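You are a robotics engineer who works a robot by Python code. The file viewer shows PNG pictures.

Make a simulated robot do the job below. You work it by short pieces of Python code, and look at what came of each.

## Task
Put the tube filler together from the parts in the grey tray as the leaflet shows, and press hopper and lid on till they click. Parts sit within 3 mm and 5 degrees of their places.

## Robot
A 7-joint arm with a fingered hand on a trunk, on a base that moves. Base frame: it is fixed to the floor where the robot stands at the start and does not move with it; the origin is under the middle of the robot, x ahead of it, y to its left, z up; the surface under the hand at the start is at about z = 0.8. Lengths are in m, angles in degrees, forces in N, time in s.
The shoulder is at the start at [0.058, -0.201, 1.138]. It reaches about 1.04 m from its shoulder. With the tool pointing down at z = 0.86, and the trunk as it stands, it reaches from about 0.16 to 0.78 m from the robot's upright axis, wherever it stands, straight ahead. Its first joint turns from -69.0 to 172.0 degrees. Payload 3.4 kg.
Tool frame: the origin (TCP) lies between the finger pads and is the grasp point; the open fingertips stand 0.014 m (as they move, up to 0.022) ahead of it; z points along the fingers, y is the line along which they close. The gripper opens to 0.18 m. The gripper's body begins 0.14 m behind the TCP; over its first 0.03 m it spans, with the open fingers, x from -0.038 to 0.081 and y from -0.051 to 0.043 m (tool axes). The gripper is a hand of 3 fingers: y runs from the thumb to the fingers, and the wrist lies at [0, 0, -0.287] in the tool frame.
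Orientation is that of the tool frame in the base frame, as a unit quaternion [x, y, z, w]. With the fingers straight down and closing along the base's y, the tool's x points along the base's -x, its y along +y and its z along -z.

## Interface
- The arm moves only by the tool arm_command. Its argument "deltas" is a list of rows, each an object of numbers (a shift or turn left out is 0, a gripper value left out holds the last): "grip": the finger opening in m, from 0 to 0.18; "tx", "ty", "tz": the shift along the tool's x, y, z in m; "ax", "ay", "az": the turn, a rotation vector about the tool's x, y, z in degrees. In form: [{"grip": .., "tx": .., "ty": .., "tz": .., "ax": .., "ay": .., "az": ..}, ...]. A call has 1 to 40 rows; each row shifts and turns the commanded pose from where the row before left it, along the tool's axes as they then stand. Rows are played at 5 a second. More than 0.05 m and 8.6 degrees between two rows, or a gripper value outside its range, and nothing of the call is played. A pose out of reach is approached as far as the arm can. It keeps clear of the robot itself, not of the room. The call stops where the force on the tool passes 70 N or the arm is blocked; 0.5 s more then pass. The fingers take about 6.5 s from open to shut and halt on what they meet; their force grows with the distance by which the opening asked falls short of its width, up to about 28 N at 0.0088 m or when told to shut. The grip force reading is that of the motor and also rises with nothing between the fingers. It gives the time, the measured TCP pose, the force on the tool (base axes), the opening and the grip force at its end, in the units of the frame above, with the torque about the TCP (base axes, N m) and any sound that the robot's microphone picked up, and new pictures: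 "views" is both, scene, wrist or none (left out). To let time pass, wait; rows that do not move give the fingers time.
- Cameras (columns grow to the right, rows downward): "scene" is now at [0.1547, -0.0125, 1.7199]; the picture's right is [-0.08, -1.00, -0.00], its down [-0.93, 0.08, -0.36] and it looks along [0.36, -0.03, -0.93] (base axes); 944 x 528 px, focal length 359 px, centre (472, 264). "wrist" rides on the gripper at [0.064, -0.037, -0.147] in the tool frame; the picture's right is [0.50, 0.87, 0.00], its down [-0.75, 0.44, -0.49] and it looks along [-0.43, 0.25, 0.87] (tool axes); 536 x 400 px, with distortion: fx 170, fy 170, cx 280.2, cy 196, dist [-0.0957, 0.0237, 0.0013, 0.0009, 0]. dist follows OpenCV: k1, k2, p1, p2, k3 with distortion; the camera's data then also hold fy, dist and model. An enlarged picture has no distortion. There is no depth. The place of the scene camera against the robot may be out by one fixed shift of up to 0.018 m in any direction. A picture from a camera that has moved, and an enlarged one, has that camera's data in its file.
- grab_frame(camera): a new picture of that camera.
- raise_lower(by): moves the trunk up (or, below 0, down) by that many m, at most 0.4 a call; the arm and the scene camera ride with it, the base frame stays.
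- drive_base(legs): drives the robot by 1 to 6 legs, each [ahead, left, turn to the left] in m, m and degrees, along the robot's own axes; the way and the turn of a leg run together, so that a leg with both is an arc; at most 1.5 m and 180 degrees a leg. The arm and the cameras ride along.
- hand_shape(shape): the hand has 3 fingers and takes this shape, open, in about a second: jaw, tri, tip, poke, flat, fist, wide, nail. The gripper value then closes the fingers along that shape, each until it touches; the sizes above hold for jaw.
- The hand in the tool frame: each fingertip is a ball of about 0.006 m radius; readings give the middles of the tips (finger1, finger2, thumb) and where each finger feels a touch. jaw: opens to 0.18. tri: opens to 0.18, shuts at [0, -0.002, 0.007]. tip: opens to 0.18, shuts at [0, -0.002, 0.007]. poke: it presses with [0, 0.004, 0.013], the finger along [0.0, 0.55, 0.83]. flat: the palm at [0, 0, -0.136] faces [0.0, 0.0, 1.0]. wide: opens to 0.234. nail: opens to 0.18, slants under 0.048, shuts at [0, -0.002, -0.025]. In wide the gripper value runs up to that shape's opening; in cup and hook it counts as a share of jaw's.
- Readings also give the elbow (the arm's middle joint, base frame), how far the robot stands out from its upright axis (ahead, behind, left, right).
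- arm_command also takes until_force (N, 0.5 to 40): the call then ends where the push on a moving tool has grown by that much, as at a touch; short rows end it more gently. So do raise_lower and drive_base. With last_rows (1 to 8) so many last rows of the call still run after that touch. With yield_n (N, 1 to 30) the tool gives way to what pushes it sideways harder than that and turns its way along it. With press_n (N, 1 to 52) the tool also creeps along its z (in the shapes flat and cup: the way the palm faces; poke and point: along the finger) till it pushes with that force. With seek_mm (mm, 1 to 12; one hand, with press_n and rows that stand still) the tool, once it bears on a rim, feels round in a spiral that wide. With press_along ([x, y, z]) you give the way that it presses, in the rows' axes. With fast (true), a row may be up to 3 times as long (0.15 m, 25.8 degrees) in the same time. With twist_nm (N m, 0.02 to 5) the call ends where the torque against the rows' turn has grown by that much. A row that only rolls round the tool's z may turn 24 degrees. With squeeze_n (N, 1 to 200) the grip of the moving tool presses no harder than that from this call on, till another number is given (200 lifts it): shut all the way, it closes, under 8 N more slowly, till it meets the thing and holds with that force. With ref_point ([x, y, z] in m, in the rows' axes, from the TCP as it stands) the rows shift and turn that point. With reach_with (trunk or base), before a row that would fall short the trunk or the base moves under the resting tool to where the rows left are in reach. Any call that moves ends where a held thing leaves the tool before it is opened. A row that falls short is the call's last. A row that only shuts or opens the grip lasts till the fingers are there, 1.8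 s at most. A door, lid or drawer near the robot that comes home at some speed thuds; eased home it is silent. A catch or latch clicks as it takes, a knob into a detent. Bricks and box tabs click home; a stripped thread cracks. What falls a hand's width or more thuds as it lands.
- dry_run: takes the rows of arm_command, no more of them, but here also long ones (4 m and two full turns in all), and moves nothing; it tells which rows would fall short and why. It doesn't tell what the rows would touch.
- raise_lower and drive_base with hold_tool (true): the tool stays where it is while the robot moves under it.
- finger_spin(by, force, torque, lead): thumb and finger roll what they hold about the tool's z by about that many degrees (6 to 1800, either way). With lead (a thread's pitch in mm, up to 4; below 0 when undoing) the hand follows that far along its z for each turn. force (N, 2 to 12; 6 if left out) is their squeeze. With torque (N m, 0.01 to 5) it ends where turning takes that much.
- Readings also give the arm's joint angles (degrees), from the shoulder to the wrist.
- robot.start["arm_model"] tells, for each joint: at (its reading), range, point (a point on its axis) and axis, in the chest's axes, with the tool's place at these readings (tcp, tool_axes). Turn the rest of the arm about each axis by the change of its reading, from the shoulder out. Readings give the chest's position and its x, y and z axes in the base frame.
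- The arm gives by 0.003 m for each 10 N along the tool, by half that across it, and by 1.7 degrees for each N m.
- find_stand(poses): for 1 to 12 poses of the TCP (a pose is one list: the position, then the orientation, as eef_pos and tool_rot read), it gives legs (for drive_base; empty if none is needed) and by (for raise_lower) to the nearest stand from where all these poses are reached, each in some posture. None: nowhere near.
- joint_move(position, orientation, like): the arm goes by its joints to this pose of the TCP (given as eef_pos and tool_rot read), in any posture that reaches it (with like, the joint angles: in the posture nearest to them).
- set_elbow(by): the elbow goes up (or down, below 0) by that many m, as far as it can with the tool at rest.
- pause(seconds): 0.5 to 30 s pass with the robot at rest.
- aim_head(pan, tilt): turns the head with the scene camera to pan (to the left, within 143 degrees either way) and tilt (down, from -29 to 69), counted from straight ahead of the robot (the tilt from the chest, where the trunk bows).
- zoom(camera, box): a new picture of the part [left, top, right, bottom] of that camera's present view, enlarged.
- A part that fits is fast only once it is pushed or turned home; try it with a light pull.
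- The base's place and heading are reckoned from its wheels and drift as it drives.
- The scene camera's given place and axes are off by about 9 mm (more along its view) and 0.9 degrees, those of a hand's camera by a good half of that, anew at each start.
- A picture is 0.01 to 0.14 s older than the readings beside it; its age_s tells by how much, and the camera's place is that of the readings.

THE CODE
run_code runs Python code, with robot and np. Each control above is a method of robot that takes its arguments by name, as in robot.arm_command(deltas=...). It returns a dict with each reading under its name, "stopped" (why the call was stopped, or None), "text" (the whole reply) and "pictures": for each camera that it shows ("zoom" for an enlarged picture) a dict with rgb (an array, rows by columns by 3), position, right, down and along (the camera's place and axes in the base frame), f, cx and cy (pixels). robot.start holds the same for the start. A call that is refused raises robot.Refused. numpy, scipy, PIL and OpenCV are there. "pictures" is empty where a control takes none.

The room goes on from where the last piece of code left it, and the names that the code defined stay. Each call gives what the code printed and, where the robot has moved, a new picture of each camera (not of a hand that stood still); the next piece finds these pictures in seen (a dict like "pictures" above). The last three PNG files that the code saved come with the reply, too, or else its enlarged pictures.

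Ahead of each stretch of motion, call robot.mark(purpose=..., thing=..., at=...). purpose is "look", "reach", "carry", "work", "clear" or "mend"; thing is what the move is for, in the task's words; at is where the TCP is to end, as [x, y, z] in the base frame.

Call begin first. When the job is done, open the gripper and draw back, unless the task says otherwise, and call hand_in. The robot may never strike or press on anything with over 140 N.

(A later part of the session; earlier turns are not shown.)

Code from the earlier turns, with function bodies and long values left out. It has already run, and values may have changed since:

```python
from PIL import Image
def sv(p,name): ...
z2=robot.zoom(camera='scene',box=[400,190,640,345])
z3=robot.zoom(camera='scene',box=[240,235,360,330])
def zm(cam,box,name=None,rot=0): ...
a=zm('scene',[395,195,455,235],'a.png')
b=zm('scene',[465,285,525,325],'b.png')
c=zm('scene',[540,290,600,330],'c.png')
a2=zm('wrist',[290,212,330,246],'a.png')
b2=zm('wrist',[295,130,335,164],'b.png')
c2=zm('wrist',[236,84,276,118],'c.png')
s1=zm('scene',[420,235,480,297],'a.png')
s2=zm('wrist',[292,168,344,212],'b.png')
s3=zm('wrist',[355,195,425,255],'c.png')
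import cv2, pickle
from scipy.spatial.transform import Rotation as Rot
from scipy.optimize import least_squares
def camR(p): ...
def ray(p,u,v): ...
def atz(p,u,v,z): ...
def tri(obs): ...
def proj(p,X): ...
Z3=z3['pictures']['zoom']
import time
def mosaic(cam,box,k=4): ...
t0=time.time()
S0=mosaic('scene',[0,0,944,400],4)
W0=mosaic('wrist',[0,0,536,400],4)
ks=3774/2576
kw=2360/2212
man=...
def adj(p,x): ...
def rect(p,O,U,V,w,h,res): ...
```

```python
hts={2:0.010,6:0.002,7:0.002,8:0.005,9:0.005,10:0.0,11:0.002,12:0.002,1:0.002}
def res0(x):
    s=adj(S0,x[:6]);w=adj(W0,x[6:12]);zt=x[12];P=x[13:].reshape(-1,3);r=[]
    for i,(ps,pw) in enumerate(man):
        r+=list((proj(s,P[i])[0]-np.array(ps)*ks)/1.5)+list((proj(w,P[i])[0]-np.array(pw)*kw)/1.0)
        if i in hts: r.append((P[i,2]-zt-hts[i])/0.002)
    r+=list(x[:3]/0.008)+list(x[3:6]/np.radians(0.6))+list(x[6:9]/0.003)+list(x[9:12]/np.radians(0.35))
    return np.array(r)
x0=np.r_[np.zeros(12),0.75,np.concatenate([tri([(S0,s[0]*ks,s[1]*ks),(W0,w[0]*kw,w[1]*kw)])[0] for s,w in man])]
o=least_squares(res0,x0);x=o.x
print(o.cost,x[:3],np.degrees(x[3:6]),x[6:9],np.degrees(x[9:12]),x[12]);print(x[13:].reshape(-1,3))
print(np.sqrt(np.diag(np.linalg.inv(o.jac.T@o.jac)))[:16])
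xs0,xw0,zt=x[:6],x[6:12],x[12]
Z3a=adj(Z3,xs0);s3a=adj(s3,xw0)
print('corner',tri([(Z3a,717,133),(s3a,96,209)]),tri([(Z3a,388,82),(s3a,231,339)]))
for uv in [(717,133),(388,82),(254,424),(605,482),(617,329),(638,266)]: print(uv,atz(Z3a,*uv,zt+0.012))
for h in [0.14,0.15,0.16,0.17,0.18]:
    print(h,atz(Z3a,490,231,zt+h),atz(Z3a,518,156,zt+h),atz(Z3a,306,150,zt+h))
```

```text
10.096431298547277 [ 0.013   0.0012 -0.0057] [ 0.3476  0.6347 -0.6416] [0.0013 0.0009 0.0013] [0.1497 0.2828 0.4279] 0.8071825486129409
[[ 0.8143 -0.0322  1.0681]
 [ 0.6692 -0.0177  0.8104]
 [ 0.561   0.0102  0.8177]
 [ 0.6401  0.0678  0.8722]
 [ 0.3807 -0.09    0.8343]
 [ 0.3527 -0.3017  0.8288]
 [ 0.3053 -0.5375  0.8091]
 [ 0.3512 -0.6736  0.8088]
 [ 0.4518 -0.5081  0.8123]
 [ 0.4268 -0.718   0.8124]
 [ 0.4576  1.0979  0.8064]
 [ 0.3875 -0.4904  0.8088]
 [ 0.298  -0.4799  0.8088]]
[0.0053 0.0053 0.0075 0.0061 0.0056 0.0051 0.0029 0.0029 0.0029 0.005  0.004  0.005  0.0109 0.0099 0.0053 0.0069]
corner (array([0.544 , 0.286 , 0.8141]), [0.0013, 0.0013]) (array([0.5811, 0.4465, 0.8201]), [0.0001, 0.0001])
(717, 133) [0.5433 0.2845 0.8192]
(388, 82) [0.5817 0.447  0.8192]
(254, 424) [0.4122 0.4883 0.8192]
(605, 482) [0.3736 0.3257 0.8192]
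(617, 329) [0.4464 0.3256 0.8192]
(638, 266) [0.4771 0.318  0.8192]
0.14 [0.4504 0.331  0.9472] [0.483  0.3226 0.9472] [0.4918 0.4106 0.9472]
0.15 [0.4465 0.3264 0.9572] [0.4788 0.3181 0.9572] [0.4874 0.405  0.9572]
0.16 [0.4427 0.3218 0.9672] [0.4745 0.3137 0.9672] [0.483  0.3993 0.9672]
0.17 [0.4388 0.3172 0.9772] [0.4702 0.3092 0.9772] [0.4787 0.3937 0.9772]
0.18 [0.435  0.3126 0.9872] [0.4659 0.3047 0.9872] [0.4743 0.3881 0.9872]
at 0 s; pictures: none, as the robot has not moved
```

```python
AM=robot.start['arm_model']
q_at=np.array(AM['at']);qrng=np.array(AM['range']);PT=np.array(AM['point']);AX=np.array(AM['axis']);AX/=np.linalg.norm(AX,axis=1)[:,None]
TCP0=np.array(AM['tcp']);TA0=np.array(AM['tool_axes']).T
def fk(q,cp,cR):
    R=np.eye(3);t=np.zeros(3);pts=[]
    for i in range(7):
        pts.append(R@PT[i]+t)
        Ri=Rot.from_rotvec(AX[i]*np.radians(q[i]-q_at[i])).as_matrix()
        t=t+R@(PT[i]-Ri@PT[i]);R=R@Ri
    return cp+cR@(R@TCP0+t),cR@R@TA0,cp+np.array(pts)@cR.T
cp0=np.array(robot.start['chest position']);cR0=np.array(robot.start['chest axes']).T
print(fk(q_at,cp0,cR0))
RD=np.array([[-1,0,0],[0,1,0],[0,0,-1.]])
def Rz(a): return Rot.from_euler('z',a,degrees=True).as_matrix()
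def Rdown(yaw): return Rz(yaw)@RD
def Rtilt(yaw,az,th):
    # tool down with given yaw, then leaned so that its z points toward azimuth az by th degrees
    ax=np.array([np.sin(np.radians(az)),-np.cos(np.radians(az)),0])
    return Rot.from_rotvec(ax*np.radians(th)).as_matrix()@Rdown(yaw)
def ik(p,R,cp,cR,q0,w=0.0005):
    def f(q):
        P,Q,_=fk(q,cp,cR)
        return np.r_[(P-p)*10,Rot.from_matrix(Q@R.T).as_rotvec()*3,(q-q0)*w]
    q0=np.clip(q0,qrng[:,0]+.5,qrng[:,1]-.5)
    o=least_squares(f,q0,bounds=(qrng[:,0],qrng[:,1]));P,Q,pts=fk(o.x,cp,cR)
    return o.x,np.linalg.norm(P-p),np.degrees(Rot.from_matrix(Q@R.T).magnitude()),pts
print(Rtilt(0,90,45)[:,2])
cands={'nozzle':([0.64,0.068,0.875],Rdown(0)),'stand':([0.485,0.403,0.975],Rdown(0)),'lidon':([0.485,0.403,1.09],Rdown(0)),
'slide':([0.44,0.005,0.83],Rdown(90)),'slidein':([0.33,0.44,0.96],Rdown(77)),
'pin':([0.58,-0.33,0.82],Rtilt(180,90,40)),'pin_b':([0.58,-0.33,0.82],Rtilt(60,90,40)),'pin_c':([0.58,-0.33,0.82],Rtilt(-60,90,40)),
'lid':([0.5,-0.385,0.83],Rdown(0)),'cup':([0.56,-0.50,0.83],Rtilt(0,-40,45))}
for by in [0.15,0.2,0.25]:
    print(by)
    for n,(p,R) in cands.items():
        q,e,ea,pts=ik(np.array(p),R,cp0+[0.02,by,0],cR0,q_at)
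        print(' ',n,np.round(q),round(e,4),round(ea,1),'wristdist',round(np.linalg.norm(pts[5]-pts[1]),3),'elbow',pts[3])
```

```text
(array([ 0.3916, -0.2049,  1.1935]), array([[-1.    ,  0.0019,  0.0026],
       [ 0.0021,  1.    , -0.0027],
       [-0.0026, -0.0025, -1.    ]]), array([[ 0.0606, -0.1264,  1.1371],
       [ 0.0605, -0.2013,  1.1371],
       [ 0.0603, -0.264 ,  1.2341],
       [ 0.0901, -0.401 ,  1.4663],
       [ 0.2006, -0.367 ,  1.4898],
       [ 0.3909, -0.2042,  1.4807],
       [ 0.391 , -0.2044,  1.4257]]))
[ 0.      0.7071 -0.7071]
0.15
  nozzle [-66. 147.  68.  84. -74.  76. 137.] 0.0157 2.8 wristdist 0.551 elbow [ 0.4088 -0.2359  1.2226]
  stand [-66. 147.  85. 111. -73.  63. 167.] 0.1586 26.0 wristdist 0.42 elbow [ 0.4074 -0.234   1.2316]
  lidon [-54. 147.  84. 108. -61.  66. 164.] 0.1596 27.0 wristdist 0.441 elbow [ 0.3797 -0.234   1.2991]
  slide [-39. 147.  30. 122. -69.  48.  60.] 0.0 0.0 wristdist 0.364 elbow [ 0.3378 -0.2485  1.3471]
  slidein [-66. 147.  86. 125. -72.  58. 103.] 0.1836 28.7 wristdist 0.344 elbow [ 0.4072 -0.234   1.2322]
  pin [-56. 147. -43.  83.  58.  82. 172.] 0.0474 15.1 wristdist 0.639 elbow [ 0.3694 -0.2794  1.2539]
  pin_b [ 55.  60. -30.  44. -82. 107.   9.] 0.0002 0.0 wristdist 0.688 elbow [ 0.2513 -0.3765  1.0179]
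  pin_c [-59. 121.  10.  55.  -3.  80. 106.] 0.0001 0.0 wristdist 0.688 elbow [ 0.2801 -0.3775  1.1909]
  lid [-17. 116.  -5.  88. -62.  61.  86.] 0.0 0.0 wristdist 0.536 elbow [ 0.1795 -0.3982  1.275 ]
  cup [   3.  108.  -21.  104. -130.   41.  134.] 0.0001 0.0 wristdist 0.466 elbow [ 0.1195 -0.4203  1.244 ]
0.2
  nozzle [-62. 147.  60.  81. -70.  75. 131.] 0.0002 0.0 wristdist 0.564 elbow [ 0.4026 -0.1875  1.2408]
  stand [-66. 147.  85. 110. -73.  68. 166.] 0.1281 21.9 wristdist 0.424 elbow [ 0.4073 -0.184   1.232 ]
  lidon [-53. 147.  84. 107. -60.  71. 163.] 0.1305 22.8 wristdist 0.447 elbow [ 0.3771 -0.184   1.3039]
  slide [-35. 139.  25. 122. -71.  50.  54.] 0.0 0.0 wristdist 0.36 elbow [ 0.3063 -0.2419  1.3378]
  slidein [-65. 147.  86. 125. -72.  62. 103.] 0.1517 24.7 wristdist 0.342 elbow [ 0.405  -0.184   1.2397]
  pin [-65. 147. -50.  72.  64.  93. 172.] 0.0486 14.2 wristdist 0.676 elbow [ 0.3809 -0.2317  1.2135]
  pin_b [ 65.  58. -35.  27. -89. 111.  -3.] 0.0004 0.1 wristdist 0.722 elbow [ 0.2826 -0.3162  1.0415]
  pin_c [-66. 126.  -0.  42.  12.  90.  97.] 0.0004 0.1 wristdist 0.722 elbow [ 0.3057 -0.3132  1.1709]
  lid [-18. 114.  -6.  81. -61.  64.  78.] 0.0 0.0 wristdist 0.569 elbow [ 0.1741 -0.3549  1.261 ]
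  cup [   3.  109.  -25.   96. -124.   33.  126.] 0.0001 0.0 wristdist 0.501 elbow [ 0.1177 -0.3696  1.2471]
0.25
  nozzle [-52. 147.  42.  83. -58.  67. 122.] 0.0001 0.0 wristdist 0.56 elbow [ 0.3799 -0.1429  1.2882]
  stand [-66. 147.  86. 109. -73.  73. 166.] 0.0994 17.5 wristdist 0.429 elbow [ 0.4072 -0.134   1.2325]
  lidon [-52. 147.  85. 105. -60.  76. 162.] 0.103 18.4 wristdist 0.455 elbow [ 0.3749 -0.134   1.3077]
  slide [-31. 132.  20. 122. -73.  53.  47.] 0.0 0.0 wristdist 0.363 elbow [ 0.2701 -0.2306  1.3248]
  slidein [-63. 147.  86. 126. -71.  65. 104.] 0.1215 20.4 wristdist 0.34 elbow [ 0.4018 -0.134   1.2493]
  pin [-66. 147. -55.  69.  66.  95. 172.] 0.052 14.0 wristdist 0.685 elbow [ 0.3812 -0.1831  1.208 ]
  pin_b [-66. 130. -19.  40.  29.  92. -31.] 0.0152 2.8 wristdist 0.732 elbow [ 0.318  -0.2533  1.1765]
  pin_c [-66. 130. -20.  40.  29.  92.  89.] 0.0151 2.8 wristdist 0.732 elbow [ 0.3184 -0.253   1.1767]
  lid [-21. 112.  -5.  72. -58.  66.  70.] 0.0 0.0 wristdist 0.604 elbow [ 0.1759 -0.3088  1.2478]
  cup [   0.  110.  -27.   87. -114.   25.  116.] 0.0001 0.0 wristdist 0.539 elbow [ 0.1234 -0.3188  1.2478]
at 0 s; pictures: none, as the robot has not moved
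```

```python
rng=np.random.default_rng(0)
def ik_all(p,R,cp,cR,n=12):
    out=[]
    for i in range(n):
        q0=rng.uniform(qrng[:,0],qrng[:,1])
        q,e,ea,pts=ik(np.array(p),R,cp,cR,q0,w=0.0001)
        if e<0.001 and ea<0.3: out.append((q,pts))
    return out
for n in ['stand','slidein','lidon']:
    p,R=cands[n];print(n)
    for q,pts in ik_all(p,R,cp0+[0.0,0.2,0],cR0,10): print('  ',np.round(q),pts[3])
def pose7(p,R): return list(map(float,p))+list(map(float,Rot.from_matrix(R).as_quat()))
r=robot.find_stand(poses=[pose7(*cands[n]) for n in ['nozzle','stand','lidon','slide','slidein','pin_b','lid','cup']]+[pose7([0.37,-0.19,0.88],Rdown(0))])
print(r['text'])
```

```text
stand
   [ 154.  -20. -147.   83.   -4.   59.  130.] [0.2806 0.1474 1.4175]
   [  92.   -8.  -62.   72. -104.  115.  166.] [0.4378 0.0792 1.1193]
   [  92.   -6.  -66.   95.   86. -115.    9.] [0.4396 0.0686 1.1138]
slidein
   [  96.  -11.  -72.  111.   95. -107.  -44.] [0.4323 0.1033 1.1374]
   [  89.  -13.  -68.  111.   91. -115.  -43.] [0.4257 0.1175 1.0964]
   [  89.  -13.  -68.  111.   91. -115.  -43.] [0.4257 0.1175 1.0964]
   [ 158.  -18. -127.   97.  -17.   53.   78.] [0.2545 0.1432 1.4382]
lidon
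   [ 108.   -7.  -64.   86.  100. -115.    8.] [0.4298 0.0733 1.2219]
   [109.  -9. -66.  62. -90. 115. 163.] [0.4262 0.0848 1.2268]
legs: [[0.075, 0.15, 0.0]]
by: 0.0
at 0 s; pictures: scene, wrist
```

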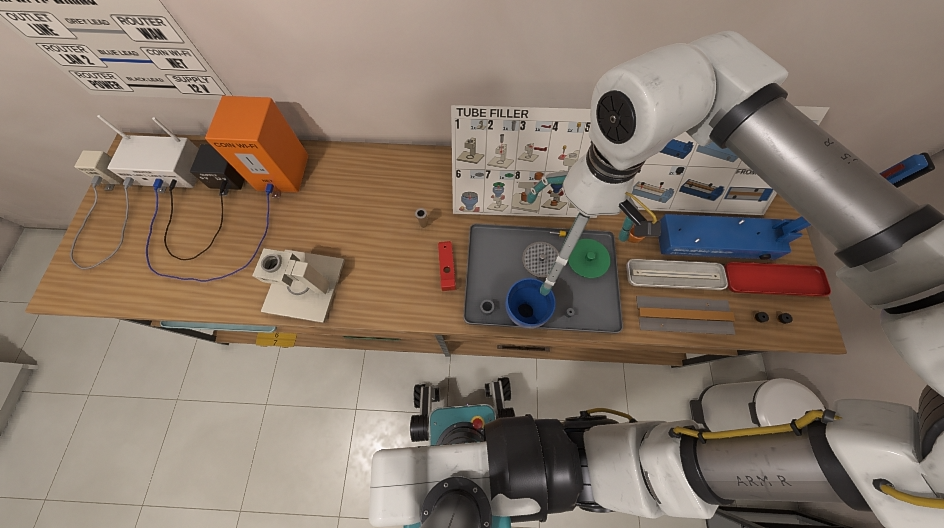

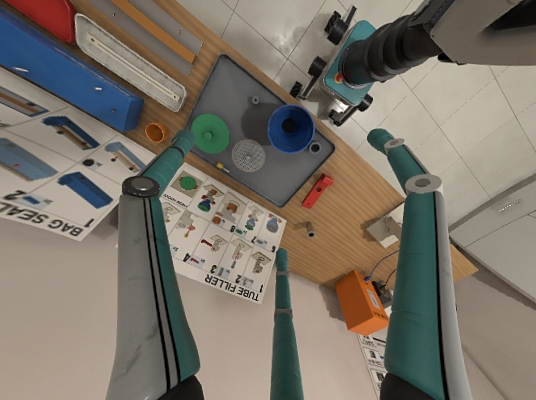

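```python
def ikm(p,R,cp,cR,q0,freeyaw=False):
    mid=qrng.mean(1);half=(qrng[:,1]-qrng[:,0])/2
    def f(q):
        P,Q,_=fk(q,cp,cR)
        m=half-np.abs(q-mid)
        e=(Q[:,2]-R[:,2]) if freeyaw else Rot.from_matrix(Q@R.T).as_rotvec()
        return np.r_[(P-p)*30,e*10,0.1*np.exp(-m/15),(q-q0)*0.0001]
    q0=np.clip(q0,qrng[:,0]+.5,qrng[:,1]-.5)
    o=least_squares(f,q0,bounds=(qrng[:,0],qrng[:,1]),max_nfev=60,x_scale=30);P,Q,pts=fk(o.x,cp,cR)
    return o.x,np.linalg.norm(P-p),(half-np.abs(o.x-mid)).min(),pts
def chest(bx,by,h,dz=0): return Rz(h)@cp0+[bx,by,dz],Rz(h)@cR0
cands['hopper']=([0.37,-0.19,0.88],Rdown(0))
cands['slidein']=([0.345,0.436,0.955],Rdown(77))
cands['pinin']=([0.535,0.39,0.97],Rtilt(0,90,45))
names=['nozzle','stand','lidon','slide','slidein','pin_b','pinin','hopper','lid']
t0=time.time()
for bx,by,h in [(0,0.15,35),(0,0.15,45),(0,0.2,35),(0,0.2,45),(0,0.25,35),(0,0.25,45),(0,0.2,55),(0,0.3,35)]:
    cp,cR=chest(bx,by,h);s=''
    for n in names:
        p,R=cands[n];q,e,m,pts=ikm(np.array(p),R,cp,cR,np.array([-25,125,20,80,-50,70,0.]),True)
        s+=f' {n}:{m:.0f}' if e<0.002 else f' {n}:X{e*1000:.0f}'
    print(bx,by,h,s)
print(time.time()-t0)
```

```text
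0 0.15 35  nozzle:37 stand:0 lidon:X8 slide:8 slidein:X39 pin_b:10 pinin:27 hopper:1 lid:14
0 0.15 45  nozzle:38 stand:11 lidon:9 slide:5 slidein:0 pin_b:5 pinin:25 hopper:X46 lid:12
0 0.2 35  nozzle:39 stand:6 lidon:4 slide:9 slidein:X14 pin_b:6 pinin:26 hopper:X6 lid:16
0 0.2 45  nozzle:35 stand:17 lidon:15 slide:8 slidein:6 pin_b:2 pinin:23 hopper:X60 lid:20
0 0.25 35  nozzle:39 stand:12 lidon:10 slide:12 slidein:2 pin_b:X7 pinin:24 hopper:X13 lid:19
0 0.25 45  nozzle:32 stand:23 lidon:19 slide:6 slidein:12 pin_b:X15 pinin:21 hopper:6 lid:25
0 0.2 55  nozzle:26 stand:28 lidon:22 slide:X8 slidein:17 pin_b:X9 pinin:19 hopper:2 lid:28
0 0.3 35  nozzle:37 stand:19 lidon:16 slide:16 slidein:9 pin_b:X32 pinin:24 hopper:X16 lid:24
2.2786595821380615
at 0 s; pictures: none, as the robot has not moved
```

```python
for bx,by,h in [(0,0.15,0),(0.04,0.2,0),(0,0.15,15),(0,0.2,15),(0,0.2,25),(0,0.15,25),(0,0.1,25)]:
    cp,cR=chest(bx,by,h);s=''
    for n in names:
        p,R=cands[n];q,e,m,pts=ikm(np.array(p),R,cp,cR,np.array([130,30,-120,80,-50,70,0.]),True)
        s+=f' {n}:{m:.0f}' if e<0.002 else f' {n}:X{e*1000:.0f}'
        if (bx,by,h)==(0,0.2,15): print('   ',n,np.round(q),pts[3])
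    print('B',bx,by,h,s)
for bx,by,h,dz in [(-0.05,0.15,45,0),(-0.05,0.15,38,0),(-0.08,0.1,40,0),(-0.03,0.2,40,0),(0,0.22,42,0),(0,0.22,42,-0.08),(0,0.22,42,0.08)]:
    cp,cR=chest(bx,by,h,dz);s=''
    for n in names:
        p,R=cands[n];best=None
        for q0 in ([-25,125,20,80,-50,70,0.],[-10,80,-20,110,-70,60,0.],[30,70,-40,110,-90,60,0.]):
            q,e,m,pts=ikm(np.array(p),R,cp,cR,np.array(q0),True)
            sc=m if e<0.002 else -e*1000
            if best is None or sc>best[0]+2: best=(sc,q,pts)
        s+=f' {n}:{best[0]:.0f}'
        if (bx,by,h,dz)==(0,0.22,42,0): print('   ',n,np.round(best[1]),best[2][3])
    print('A',bx,by,h,dz,s)
```

```text
B 0 0.15 0  nozzle:34 stand:12 lidon:10 slide:27 slidein:7 pin_b:24 pinin:43 hopper:19 lid:29
B 0.04 0.2 0  nozzle:34 stand:20 lidon:19 slide:19 slidein:13 pin_b:20 pinin:43 hopper:17 lid:28
B 0 0.15 15  nozzle:32 stand:30 lidon:26 slide:18 slidein:23 pin_b:26 pinin:44 hopper:13 lid:36
    nozzle [ 114.   56. -110.   88.  -81.   84.    0.] [ 0.4161 -0.208   1.1941]
    stand [ 124.   14. -109.   85.  -63.   82.   -0.] [0.4603 0.0484 1.2987]
    lidon [ 136.   12. -111.   78.  -51.   89.   -0.] [0.4201 0.051  1.3662]
    slide [ 108.   81. -105.  127.  -91.   86.    2.] [ 0.2933 -0.3189  1.1449]
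    slidein [ 124.    6. -102.   98.  -65.   78.   -0.] [0.4507 0.1    1.3023]
    pin_b [  86.   82. -111.   34.  -32.   97.   -1.] [ 0.2837 -0.3228  1.1088]
    pinin [100.  48. -91. 104. -71.  48.   0.] [ 0.4517 -0.1595  1.1493]
    hopper [ 74. 120. -72. 126. -82.  82.   2.] [ 0.0562 -0.3538  1.2113]
    lid [ 66. 106. -73.  81. -79.  78.   0.] [ 0.1506 -0.3599  1.185 ]
B 0 0.2 15  nozzle:31 stand:33 lidon:26 slide:17 slidein:29 pin_b:18 pinin:40 hopper:18 lid:37
B 0 0.2 25  nozzle:28 stand:32 lidon:25 slide:13 slidein:37 pin_b:23 pinin:33 hopper:12 lid:28
B 0 0.15 25  nozzle:29 stand:32 lidon:26 slide:12 slidein:33 pin_b:30 pinin:37 hopper:11 lid:27
B 0 0.1 25  nozzle:31 stand:32 lidon:25 slide:13 slidein:26 pin_b:36 pinin:42 hopper:7 lid:28
A -0.05 0.15 45 0  nozzle:39 stand:27 lidon:20 slide:14 slidein:31 pin_b:17 pinin:33 hopper:-18 lid:14
A -0.05 0.15 38 0  nozzle:37 stand:28 lidon:22 slide:15 slidein:33 pin_b:9 pinin:38 hopper:4 lid:18
A -0.08 0.1 40 0  nozzle:32 stand:28 lidon:21 slide:18 slidein:32 pin_b:12 pinin:46 hopper:10 lid:19
A -0.03 0.2 40 0  nozzle:39 stand:27 lidon:20 slide:13 slidein:32 pin_b:9 pinin:29 hopper:-15 lid:17
    nozzle [ 33. 111. -41. 103. -74.  73.   0.] [ 0.4024 -0.1819  1.2545]
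    stand [ 129.   52. -112.  107.  -71.   88.    0.] [0.5402 0.0502 1.2616]
    lidon [ 143.   48. -115.   99.  -60.   96.   -0.] [0.5113 0.0502 1.3255]
    slide [ 80. 131. -86. 135. -89.  75.   5.] [ 0.2265 -0.2657  1.2087]
    slidein [ 125.   39. -105.  119.  -70.   83.    1.] [0.5395 0.1383 1.2747]
    pin_b [-58.  77. -56.   9.  50. 113.   3.] [ 0.3549 -0.2272  1.0727]
    pinin [  0.  85.  13. 121. -75.  55.   1.] [ 0.4577 -0.1558  1.1102]
    hopper [112. 147. -83. 117. -95. 115.  11.] [ 0.1176 -0.263   1.0631]
    lid [  11.  129. -113.   90.   22.   43.   -0.] [ 0.3727 -0.1412  1.3569]
A 0 0.22 42 0  nozzle:36 stand:27 lidon:19 slide:9 slidein:25 pin_b:2 pinin:23 hopper:-48 lid:18
A 0 0.22 42 -0.08  nozzle:32 stand:22 lidon:13 slide:10 slidein:28 pin_b:5 pinin:25 hopper:-42 lid:7
A 0 0.22 42 0.08  nozzle:42 stand:31 lidon:25 slide:12 slidein:23 pin_b:-5 pinin:23 hopper:0 lid:27
at 0 s; pictures: none, as the robot has not moved
```

```python
qB=np.array([120,30,-110,85,-65,80,0.])
for bx,by,h in [(0,0.18,12),(0,0.2,15),(-0.02,0.2,20),(-0.02,0.18,20)]:
    cp,cR=chest(bx,by,h);print(bx,by,h)
    for az in [20,-13,-40,-60,-80,-103]:
        q,e,m,pts=ikm(np.array([0.475,0.42,0.845]),Rtilt(0,az,50),cp,cR,qB,True)
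        print('  cup',az,np.round(q),round(e,3),round(m),pts[3],pts[5])
    for n in ['hopper','slide','pin_b']:
        q,e,m,pts=ikm(np.array(cands[n][0]),cands[n][1],cp,cR,qB,True);print('  ',n,np.round(q),round(e,3),round(m))
```

```text
0 0.18 12
  cup 20 [ 111.   -1. -110.  117. -134.   87.    0.] 0.0 22 [0.4622 0.1077 1.2156] [0.2682 0.3448 1.0295]
  cup -13 [ 109.  -16. -110.   94. -116.  101.   -1.] 0.0 7 [0.4222 0.2006 1.2009] [0.2607 0.4695 1.0295]
  cup -40 [ 103.  -23. -108.   69. -109.  113.   -7.] 0.0 0 [0.3983 0.2413 1.1595] [0.3066 0.5611 1.0296]
  cup -60 [ 102.  -23. -109.   58. -100.  115.  142.] 0.02 0 [0.3987 0.2412 1.1532] [0.3677 0.5788 1.0414]
  cup -80 [ 103.  -23. -114.   48.  -86.  115.  147.] 0.036 0 [0.3993 0.2404 1.1554] [0.4308 0.5801 1.0509]
  cup -103 [ 103.  -23. -124.   38.  -66.  115. -144.] 0.045 0 [0.4012 0.2383 1.1519] [0.503  0.5671 1.0559]
   hopper [ 66. 114. -63. 127. -81.  81.   2.] 0.0 17
   slide [ 109.   73. -106.  125.  -90.   84.    1.] 0.0 19
   pin_b [  88.   80. -109.   40.  -35.   94.   -0.] 0.0 21
0 0.2 15
  cup 20 [ 114.    2. -114.  122. -133.   86.    1.] 0.0 22 [0.4672 0.1307 1.237 ] [0.2682 0.3448 1.0295]
  cup -13 [ 113.  -12. -113.   99. -112.   99.   -0.] 0.0 11 [0.4292 0.2215 1.2238] [0.2606 0.4695 1.0295]
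  cup -40 [ 110.  -20. -116.   76.  -98.  106.   -2.] 0.0 3 [0.4043 0.2638 1.2006] [0.3065 0.5614 1.0296]
  cup -60 [ 104.  -23. -115.   57.  -93.  114.   -9.] 0.0 0 [0.3953 0.2808 1.1636] [0.365  0.6101 1.0297]
  cup -80 [ 104.  -23. -121.   46.  -80.  115. -136.] 0.015 0 [0.3966 0.2797 1.1596] [0.434  0.6135 1.0387]
  cup -103 [ 104.  -23. -134.   36.  -58.  115. -140.] 0.025 0 [0.3998 0.2765 1.1553] [0.5114 0.5978 1.0445]
   hopper [ 74. 120. -71. 126. -82.  82.   2.] 0.0 18
   slide [ 107.   81. -104.  127.  -91.   86.    2.] 0.0 17
   pin_b [  85.   82. -111.   34.  -32.   97.   -1.] 0.0 18
-0.02 0.2 20
  cup 20 [ 116.    8. -117.  123. -133.   85.    1.] 0.0 21 [0.4614 0.1349 1.2465] [0.2682 0.3448 1.0295]
  cup -13 [ 115.   -7. -117.  100. -110.   96.   -0.] 0.0 16 [0.4211 0.2295 1.2398] [0.2606 0.4695 1.0295]
  cup -40 [ 113.  -15. -121.   78.  -94.  103.   -1.] 0.0 8 [0.3976 0.2716 1.2167] [0.3065 0.5614 1.0295]
  cup -60 [ 109.  -19. -125.   59.  -83.  108.   -2.] 0.0 4 [0.3839 0.2936 1.1927] [0.365  0.6105 1.0296]
  cup -80 [ 105.  -23. -131.   40.  -72.  114.   -7.] 0.0 0 [0.3719 0.3105 1.1603] [0.4367 0.6364 1.0296]
  cup -103 [ 104.  -23. -147.   31.  -48.  115. -130.] 0.012 0 [0.3775 0.3055 1.151 ] [0.5119 0.6176 1.0372]
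   hopper [ 79. 124. -76. 124. -82.  83.   1.] 0.0 20
   slide [101.  88. -97. 126. -92.  87.   1.] 0.0 18
   pin_b [  81.   84. -112.   28.  -26.   99.   -1.] 0.0 16
-0.02 0.18 20
  cup 20 [ 115.    6. -115.  120. -132.   85.    1.] 0.0 24 [0.4598 0.1267 1.2396] [0.2682 0.3448 1.0295]
  cup -13 [ 114.   -9. -116.   97. -111.   97.   -0.] 0.0 14 [0.4176 0.2194 1.2305] [0.2606 0.4695 1.0295]
  cup -40 [ 111.  -17. -119.   73.  -96.  104.   -1.] 0.0 6 [0.391  0.2627 1.2056] [0.3065 0.5614 1.0295]
  cup -60 [ 107.  -22. -124.   54.  -86.  110.   -3.] 0.0 1 [0.3736 0.2865 1.1792] [0.365  0.6104 1.0296]
  cup -80 [ 103.  -23. -127.   38.  -77.  115. -132.] 0.009 0 [0.37   0.2927 1.153 ] [0.4341 0.6234 1.0347]
  cup -103 [ 104.  -23. -146.   30.  -49.  115. -139.] 0.023 0 [0.3756 0.2875 1.1496] [0.5099 0.6021 1.0429]
   hopper [ 78. 123. -75. 126. -82.  83.   2.] 0.0 18
   slide [ 105.   85. -102.  126.  -92.   86.    1.] 0.0 18
   pin_b [  78.   87. -104.   36.  -31.   95.   -0.] 0.0 20
at 0 s; pictures: none, as the robot has not moved
```

```python
W0h=mosaic('wrist',[130,50,345,260],6);S0h=mosaic('scene',[240,90,680,345],6)
last=robot.start
def keep(r):
    global last
    last=r;return r
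def show(r,keys=('time','stopped','eef_pos','tool_rot','ft_force','wrist_torque','finger_gap','finger_force','fingertips','joint angles')):
    print(r['text'])
ST={}
def station(name,**pics):
    ST[name]={'r':{k:v for k,v in last.items() if k!='pictures'},**pics}
station('s0',S=S0,W=W0,Sh=S0h,Wh=W0h)
robot.mark(purpose='reach',thing='nozzle',at=[0.425,0.115,1.193])
r=keep(robot.drive_base(legs=[[0.016,0.2,17]]));show(r)
```

```text
time: 2.2
eef_pos: [0.4222, 0.1179, 1.1918]
tool_rot: [-0.152, 0.988, 0.001, 0.0]
ft_force: [0.3, -0.1, 0.6]
wrist_torque: [0.0, -0.01, 0.0]
finger_gap: 0.18
finger_force: 0.0
shape: jaw
fingertips: [[0.0832, 0.0479, 0.0063], [-0.0824, 0.0475, 0.0069], [-0.0004, -0.096, 0.0072]]
joint angles: [7.4, 147.2, 20.4, 105.2, -30.7, 87.9, 115.3]
elbow: [0.1877, -0.1561, 1.4664]
trunk travel left (down, up): [-0.246, 0.296]
robot x, y, heading: [-0.0151, 0.2, 17.7]
stands out: [0.485, 0.282, 0.265, 0.489]
chest position: [0.0258, 0.2072, 1.1397]
chest axes: [[0.9453, 0.2989, -0.1306], [-0.301, 0.9536, 0.0038], [0.1257, 0.0357, 0.9914]]
head pan, tilt: [-4.6, 68.8]
at 2 s; pictures: scene, wrist, 092_zoom.png, 093_zoom.png, 094_zoom.png
```

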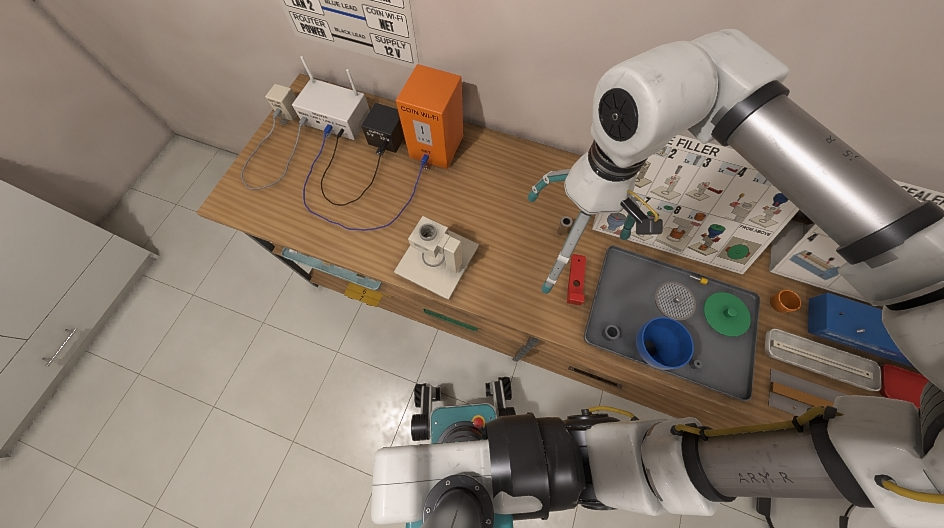

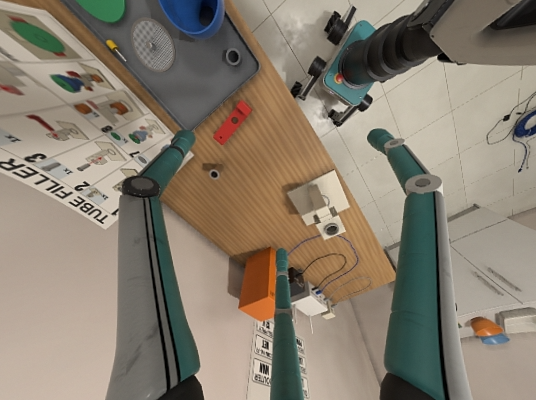

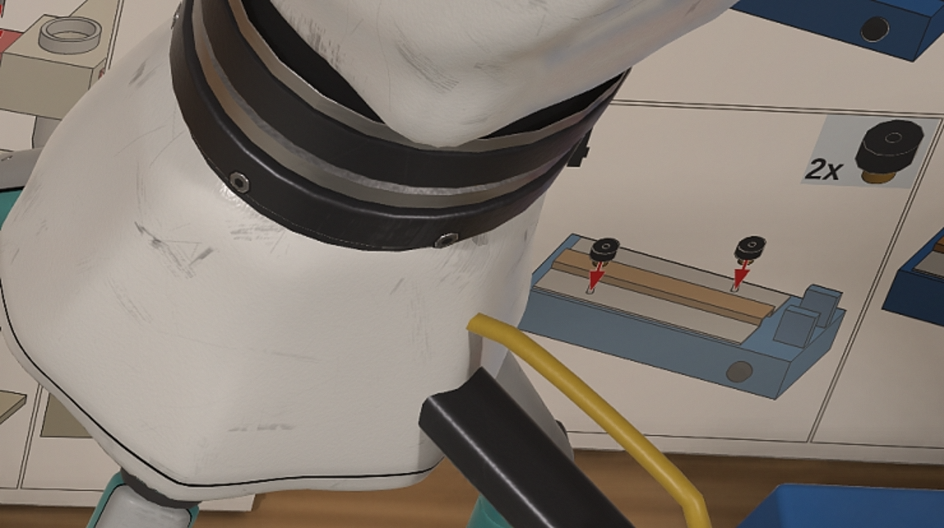

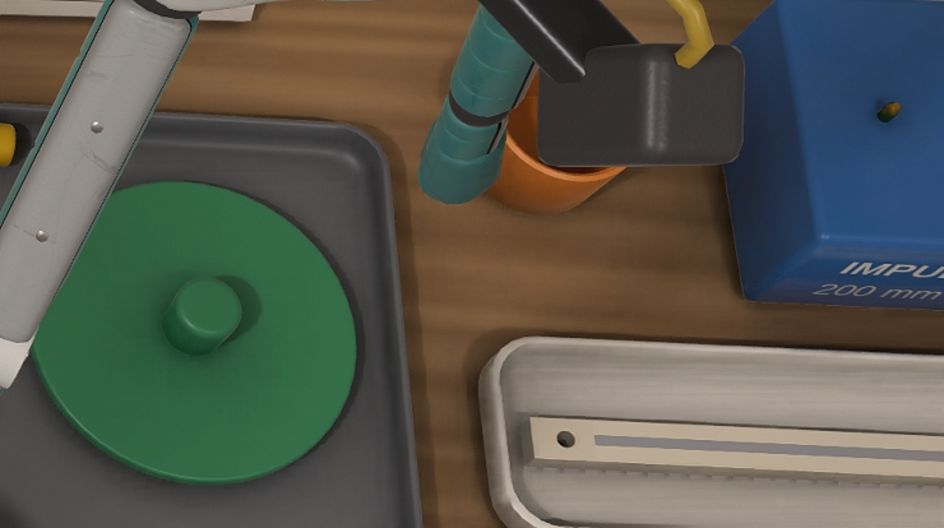

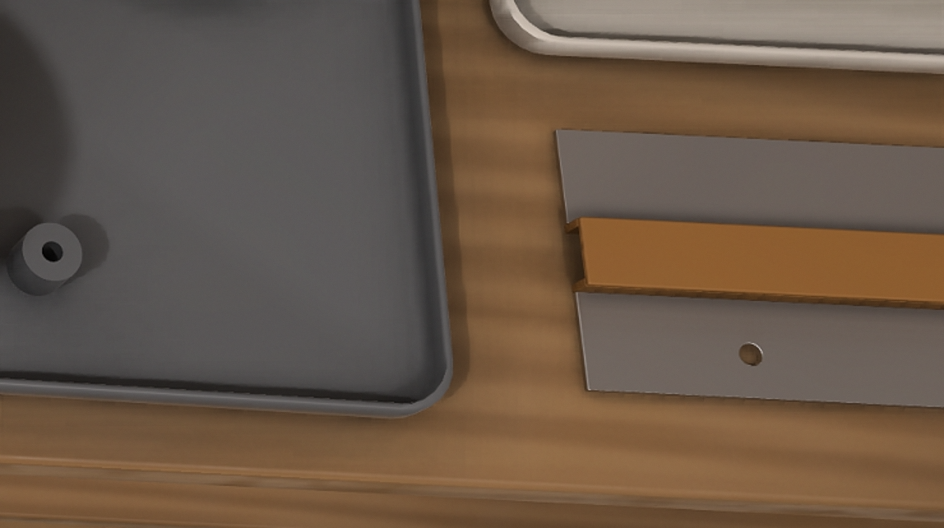

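```python
S1=mosaic('scene',[190,0,944,440],6);W1=mosaic('wrist',[0,0,410,340],6)
station('s1',S=S1,W=W1)
lf5=zm('scene',[690,160,820,280],'a.png')
st1s=zm('scene',[385,210,485,302],'b.png')
st1w=zm('wrist',[280,165,360,245],'c.png')
```

```text
4.40 times; it has an f, cx and cy of its own
5.74 times; it has an f, cx and cy of its own
4.82 times; it has an f, cx and cy of its own
at 2 s; pictures: a.png, b.png, c.png
```

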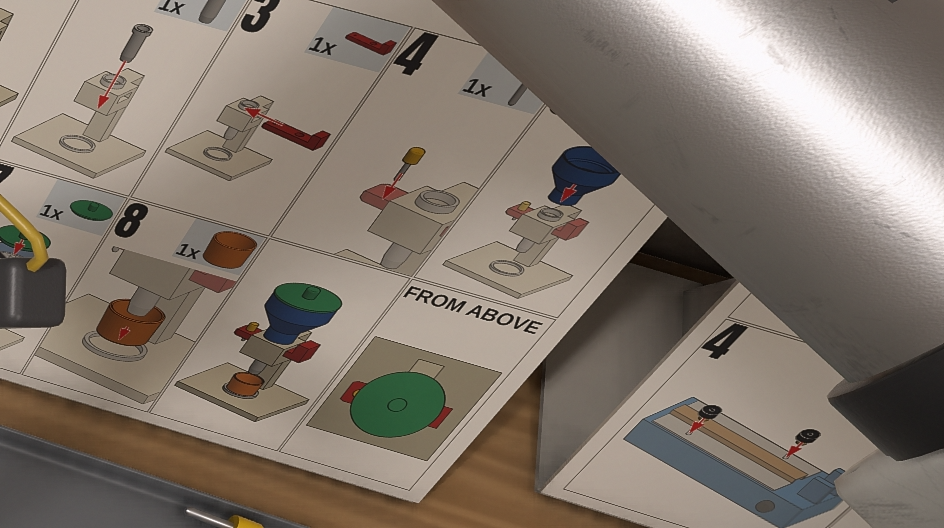

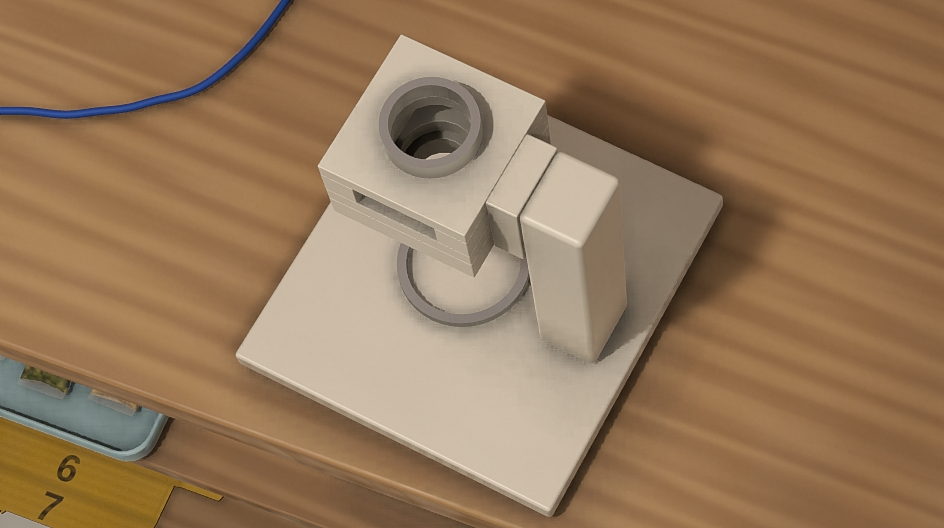

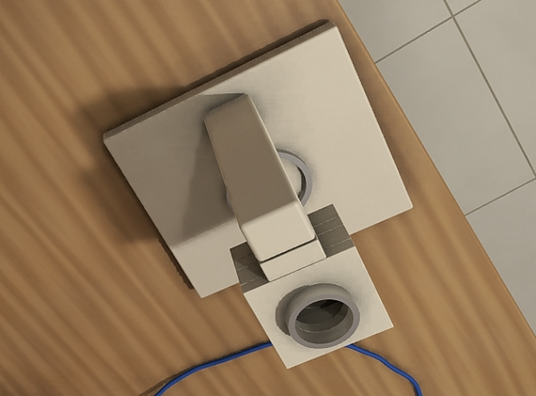

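```python
from scipy.sparse import lil_matrix
VIEWS={}
def addview(name,p,cam,odo=None): VIEWS[name]={'p':p,'cam':cam,'odo':odo,'d':np.zeros(6)}
addview('S0',S0,'scene','o0');addview('W0',W0,'wrist','o0');addview('S1',S1,'scene');addview('W1',W1,'wrist')
CAL={'scene':xs0.copy(),'wrist':xw0.copy(),'o0':np.zeros(3)}
def vpose(name,cal=None,d=None):
    v=VIEWS[name];cal=cal or CAL;d=v['d'] if d is None else d
    if 'R' not in v: v['R']=camR(v['p']);v['o']=np.array(v['p']['position'],float)
    x=cal[v['cam']]+d
    o=v['o']+v['R']@x[:3];R=v['R']@cv2.Rodrigues(x[3:6])[0]
    if v['odo']:
        w=cal[v['odo']];Q=cv2.Rodrigues(np.array([0,0,w[2]]))[0];o=Q@o+[w[0],w[1],0];R=Q@R
    return o,R
def V(name,p=None):
    o,R=vpose(name);q=dict(p or VIEWS[name]['p']);q.update(position=o,right=R[:,0],down=R[:,1],along=R[:,2]);return q
OBS={}  # (landmark,view)->(nx,ny,sigma)
LM={}
def ob(lm,view,p,u,v,s=1.0): OBS[(lm,view)]=((u-p['cx'])/p['f'],(v-p['cy'])/p['f'],s/p['f'])
for i,(s,w) in enumerate(man):
    ob(f'm{i}','S0',S0,s[0]*ks,s[1]*ks,1.5);ob(f'm{i}','W0',W0,w[0]*kw,w[1]*kw,1.0)
for n,uv in dict(A=(401,35),B=(546,100),C=(465,236),D=(318,166),Cb=(475,277),sl1=(352,189),sl2=(434,229),sl3=(437,241),sl4=(356,202),col=(430,122),pD=(236,354),pC=(551,511),pB=(723,196)).items(): ob(n,'S1',st1s,*uv,1.5)
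for n,uv in dict(A=(288,368),B=(243,293),C=(355,246),D=(394,325),col=(324,324),Cb=(333,204),Bb=(229,249),pB=(103,140),pC=(336,26),pD=(413,207),pA=(201,298)).items(): ob(n,'W1',st1w,*uv,1.2)
for n,uv in dict(A=(271,75),B=(428,100),C=(369,258),D=(208,227),Cb=(420,289),Bb=(475,143),col=(306,150),sl1=(254,240),sl2=(339,256),sl3=(356,265),sl4=(271,249),pB=(717,133),pA=(388,82),pD=(254,424),pC=(605,484)).items(): ob(n,'S0',Z3,*uv,1.5)
def tri_lm(n):
    A=np.zeros((3,3));b=np.zeros(3)
    for (l,vn),(x,y,s) in OBS.items():
        if l==n:
            o,R=vpose(vn);d=R@[x,y,1];d/=np.linalg.norm(d);M=np.eye(3)-np.outer(d,d);A+=M;b+=M@o
    return np.linalg.solve(A,b)
SIG={'scene':np.r_[[0.008]*3,[np.radians(0.6)]*3],'wrist':np.r_[[0.003]*3,[np.radians(0.35)]*3],'o0':np.array([0.006,0.006,np.radians(0.7)])}
SIGV=np.r_[[0.0005]*3,[np.radians(0.08)]*3]
LEVEL=[['A','B','C','D'],['m6','m7','m11','m12']]
def BA(verbose=True,iters=8):
    from collections import Counter
    cnt=Counter(l for l,_ in OBS);lms=[l for l in cnt if cnt[l]>=2]
    for l in lms:
        if l not in LM: LM[l]=tri_lm(l)
    cn=list(CAL);vn=list(VIEWS);off={};k=0
    for c in cn: off[c]=k;k+=len(CAL[c])
    for v in vn: off[v]=k;k+=6
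    nc=k;li={l:i for i,l in enumerate(lms)}
    x=np.r_[np.concatenate([CAL[c] for c in cn]),np.concatenate([VIEWS[v]['d'] for v in vn]),np.concatenate([LM[l] for l in lms])]
    sig=np.r_[np.concatenate([SIG[c] for c in cn]),np.concatenate([VIEWS[v].get('sig',SIGV) for v in vn])]
    grp={v:[(li[l],)+o for (l,vv),o in OBS.items() if vv==v and l in li] for v in vn}
    N=len(x)
    for it in range(iters):
        H=np.zeros((N,N));g=np.zeros(N);rms={};resd={}
        H[np.arange(nc),np.arange(nc)]+=1/sig**2;g[:nc]+=x[:nc]/sig**2
        P=x[nc:].reshape(-1,3)
        for v in vn:
            if not grp[v]: continue
            G=np.array(grp[v]);idx=G[:,0].astype(int)
            def rr(xx,PP):
                cal={c:xx[off[c]:off[c]+len(CAL[c])] for c in cn};o,R=vpose(v,cal,xx[off[v]:off[v]+6])
                c=(PP-o)@R;return (c[:,:2]/c[:,2:]-G[:,1:3])/G[:,3:4]
            r0=rr(x,P[idx]);cols=list(range(off[VIEWS[v]['cam']],off[VIEWS[v]['cam']]+6))+list(range(off[v],off[v]+6))
            if VIEWS[v]['odo']: cols+=list(range(off[VIEWS[v]['odo']],off[VIEWS[v]['odo']]+3))
            Jc=np.zeros((len(G),2,len(cols)));Jp=np.zeros((len(G),2,3))
            for j,c in enumerate(cols):
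                xx=x.copy();xx[c]+=1e-6;Jc[:,:,j]=(rr(xx,P[idx])-r0)/1e-6
            for j in range(3): Jp[:,:,j]=(rr(x,P[idx]+np.eye(3)[j]*1e-6)-r0)/1e-6
            e2=(r0**2).sum(1);w=1/(1+e2/(4 if it>1 else 400))
            rms[v]=(len(G),round(float(np.sqrt(np.median(e2))),2))
            for m in range(len(G)):
                cc=cols+[nc+3*idx[m]+j for j in range(3)];J=np.c_[Jc[m],Jp[m]]
                H[np.ix_(cc,cc)]+=w[m]*J.T@J;g[cc]+=w[m]*J.T@r0[m];resd[(lms[idx[m]],v)]=np.sqrt(e2[m])
        for L in LEVEL:
            cc=[nc+3*li[l]+2 for l in L if l in li];n=len(cc)
            if n>1:
                M=(np.eye(n)-1/n)/0.0003**2;H[np.ix_(cc,cc)]+=M;g[cc]+=M@x[cc]
        for l in lms:
            if l.startswith('floor'):
                c=nc+3*li[l]+2;H[c,c]+=1/0.002**2;g[c]+=x[c]/0.002**2
        H[np.arange(N),np.arange(N)]+=1
        x=x-np.linalg.solve(H,g)
    for c in cn: CAL[c]=x[off[c]:off[c]+len(CAL[c])]
    for v in vn: VIEWS[v]['d']=x[off[v]:off[v]+6]
    for l in lms: LM[l]=x[nc+3*li[l]:nc+3*li[l]+3]
    sd=np.sqrt(np.diag(np.linalg.inv(H)))
    global LSD,RESD;LSD={l:sd[nc+3*li[l]:nc+3*li[l]+3] for l in lms};RESD=resd
    if verbose:
        for c in cn:
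            s=np.r_[[1000]*3,[57.3]*3] if len(CAL[c])==6 else np.array([1000,1000,57.3])
            print(c,np.round(CAL[c]*s,2),'+-',np.round(sd[off[c]:off[c]+len(s)]*s,2))
        for v in vn: print(v,np.round(VIEWS[v]['d']*np.r_[[1000]*3,[57.3]*3],2),rms.get(v))
BA()
for l in LM: print(l,LM[l],LSD[l])
Image.fromarray(S1['rgb']).resize((S1['rgb'].shape[1]//2,S1['rgb'].shape[0]//2)).save('a.png')
Image.fromarray(W1['rgb']).resize((W1['rgb'].shape[1]//2,W1['rgb'].shape[0]//2)).save('b.png')
```

```text
scene [11.53  1.59 -7.82  0.38  0.66 -0.62] +- [4.69 4.27 5.9  0.3  0.29 0.29]
wrist [1.19 0.76 1.52 0.07 0.12 0.36] +- [2.88 2.82 2.9  0.28 0.28 0.28]
o0 [2.   1.66 0.27] +- [2.74 4.24 0.23]
S0 [ 0.11 -0.07 -0.05  0.04  0.03 -0.  ] (28, 0.4)
W0 [ 0.11 -0.    0.09  0.    0.02  0.01] (13, 0.26)
S1 [-0.06  0.07  0.02 -0.03 -0.02 -0.01] (13, 0.3)
W1 [-0.08  0.02 -0.05 -0.   -0.02  0.01] (11, 0.52)
m0 [ 0.8195 -0.0263  1.0674] [0.0082 0.0046 0.006 ]
m1 [ 0.672  -0.0135  0.8118] [0.0071 0.0044 0.0094]
m2 [0.565  0.0147 0.8159] [0.0058 0.0041 0.0092]
m3 [0.6447 0.0733 0.8696] [0.0065 0.0041 0.0085]
m4 [ 0.3845 -0.0866  0.8309] [0.0046 0.0044 0.0091]
m5 [ 0.3574 -0.2996  0.8253] [0.0051 0.0063 0.0096]
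m6 [ 0.3109 -0.5393  0.8018] [0.0061 0.0094 0.0099]
m7 [ 0.358  -0.6771  0.8018] [0.0067 0.0116 0.0099]
m8 [ 0.4581 -0.5068  0.8093] [0.0075 0.012  0.0184]
m9 [ 0.4339 -0.7183  0.8095] [0.0072 0.0133 0.012 ]
m10 [0.4575 1.1115 0.7999] [0.0081 0.0186 0.013 ]
m11 [ 0.394  -0.4911  0.8018] [0.006  0.0088 0.0099]
m12 [ 0.3032 -0.4808  0.8018] [0.0058 0.0086 0.0099]
A [0.5224 0.4281 0.9595] [0.0051 0.0063 0.0072]
B [0.5069 0.3614 0.9596] [0.0048 0.0055 0.0072]
C [0.4395 0.3775 0.9595] [0.0043 0.0056 0.0072]
D [0.4558 0.4439 0.9595] [0.0046 0.0064 0.0072]
Cb [0.4395 0.3768 0.9167] [0.0045 0.0057 0.0079]
sl1 [0.4531 0.4303 0.9499] [0.0047 0.0063 0.0079]
sl2 [0.4408 0.3908 0.9575] [0.0045 0.0058 0.0077]
sl3 [0.442  0.3914 0.9424] [0.0045 0.0059 0.0079]
sl4 [0.4537 0.4307 0.9361] [0.0048 0.0064 0.0081]
col [0.4816 0.4024 0.9714] [0.0047 0.006  0.0071]
pD [0.4131 0.4939 0.8178] [0.0049 0.0074 0.0096]
pC [0.3738 0.331  0.8188] [0.0043 0.0054 0.0094]
pB [0.5458 0.2903 0.8178] [0.0058 0.0053 0.0102]
Bb [0.508  0.3638 0.9108] [0.0053 0.0062 0.0092]
pA [0.5865 0.4564 0.8124] [0.0069 0.008  0.0118]
at 2 s; pictures: b.png
```

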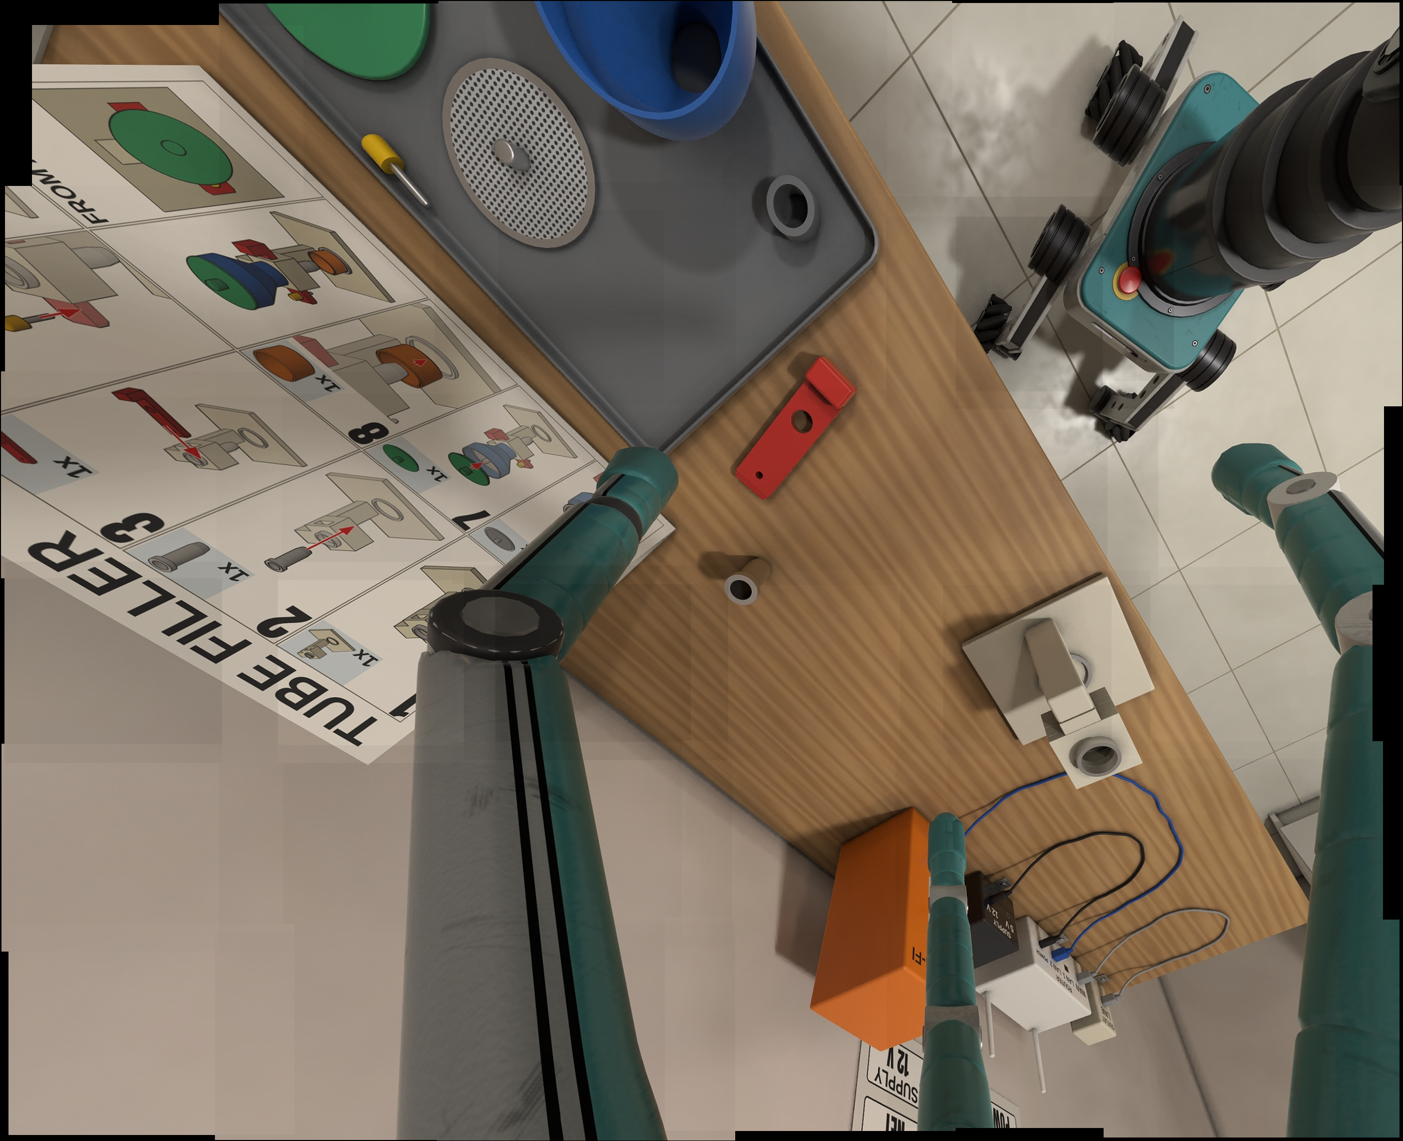

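```python
ob('m0','W1',W1,368*2,765*2,2);ob('m1','W1',W1,675*2,527*2,2);ob('m2','W1',W1,759.5*2,475.5*2,1.5);ob('m3','W1',W1,741*2,589.5*2,1.5);ob('m4','W1',W1,790.5*2,206*2,1.5);ob('m10','W1',W1,1309*2,924*2,2)
BA()
up=LM['m0']-LM['m1'];Lh=np.linalg.norm(up);up/=Lh
rt=np.cross(up,[0,0,1]);rt/=np.linalg.norm(rt);print(up,rt,Lh)
LEAF=(LM['m0'].copy(),rt,-up)
ims=[rect(V(v),*LEAF,0.46,0.30,0.0005)[0] for v in ['S0','W0','S1','W1']]
Image.fromarray(np.vstack([np.hstack(ims[:2]),np.hstack(ims[2:])])).save('a.png')
ims=[rect(V(v),[0.95,0.8,0.801],[0,-1,0],[-1,0,0],1.4,0.7,0.0015)[0] for v in ['S0','W0','S1','W1']]
Image.fromarray(np.vstack([np.hstack(ims[:2]),np.hstack(ims[2:])])).save('b.png')
```

```text
scene [12.19  1.71 -8.78  0.45  0.5  -0.57] +- [4.45 4.21 5.85 0.29 0.24 0.29]
wrist [ 1.15  0.67  1.61 -0.13  0.22  0.38] +- [2.88 2.82 2.89 0.24 0.25 0.27]
o0 [-0.22  2.52  0.1 ] +- [2.1  4.14 0.14]
S0 [ 0.12 -0.08 -0.05  0.05  0.03 -0.01] (28, 0.37)
W0 [ 0.15  0.03 -0.    0.01  0.01  0.01] (13, 0.21)
S1 [-0.07  0.09  0.01 -0.04 -0.02 -0.  ] (13, 0.28)
W1 [-0.12 -0.01  0.05 -0.01  0.    0.01] (17, 0.5)
[ 0.5033 -0.045   0.863 ] [-0.089 -0.996  0.   ] 0.29577231238603874
at 2 s; pictures: a.png, b.png
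```

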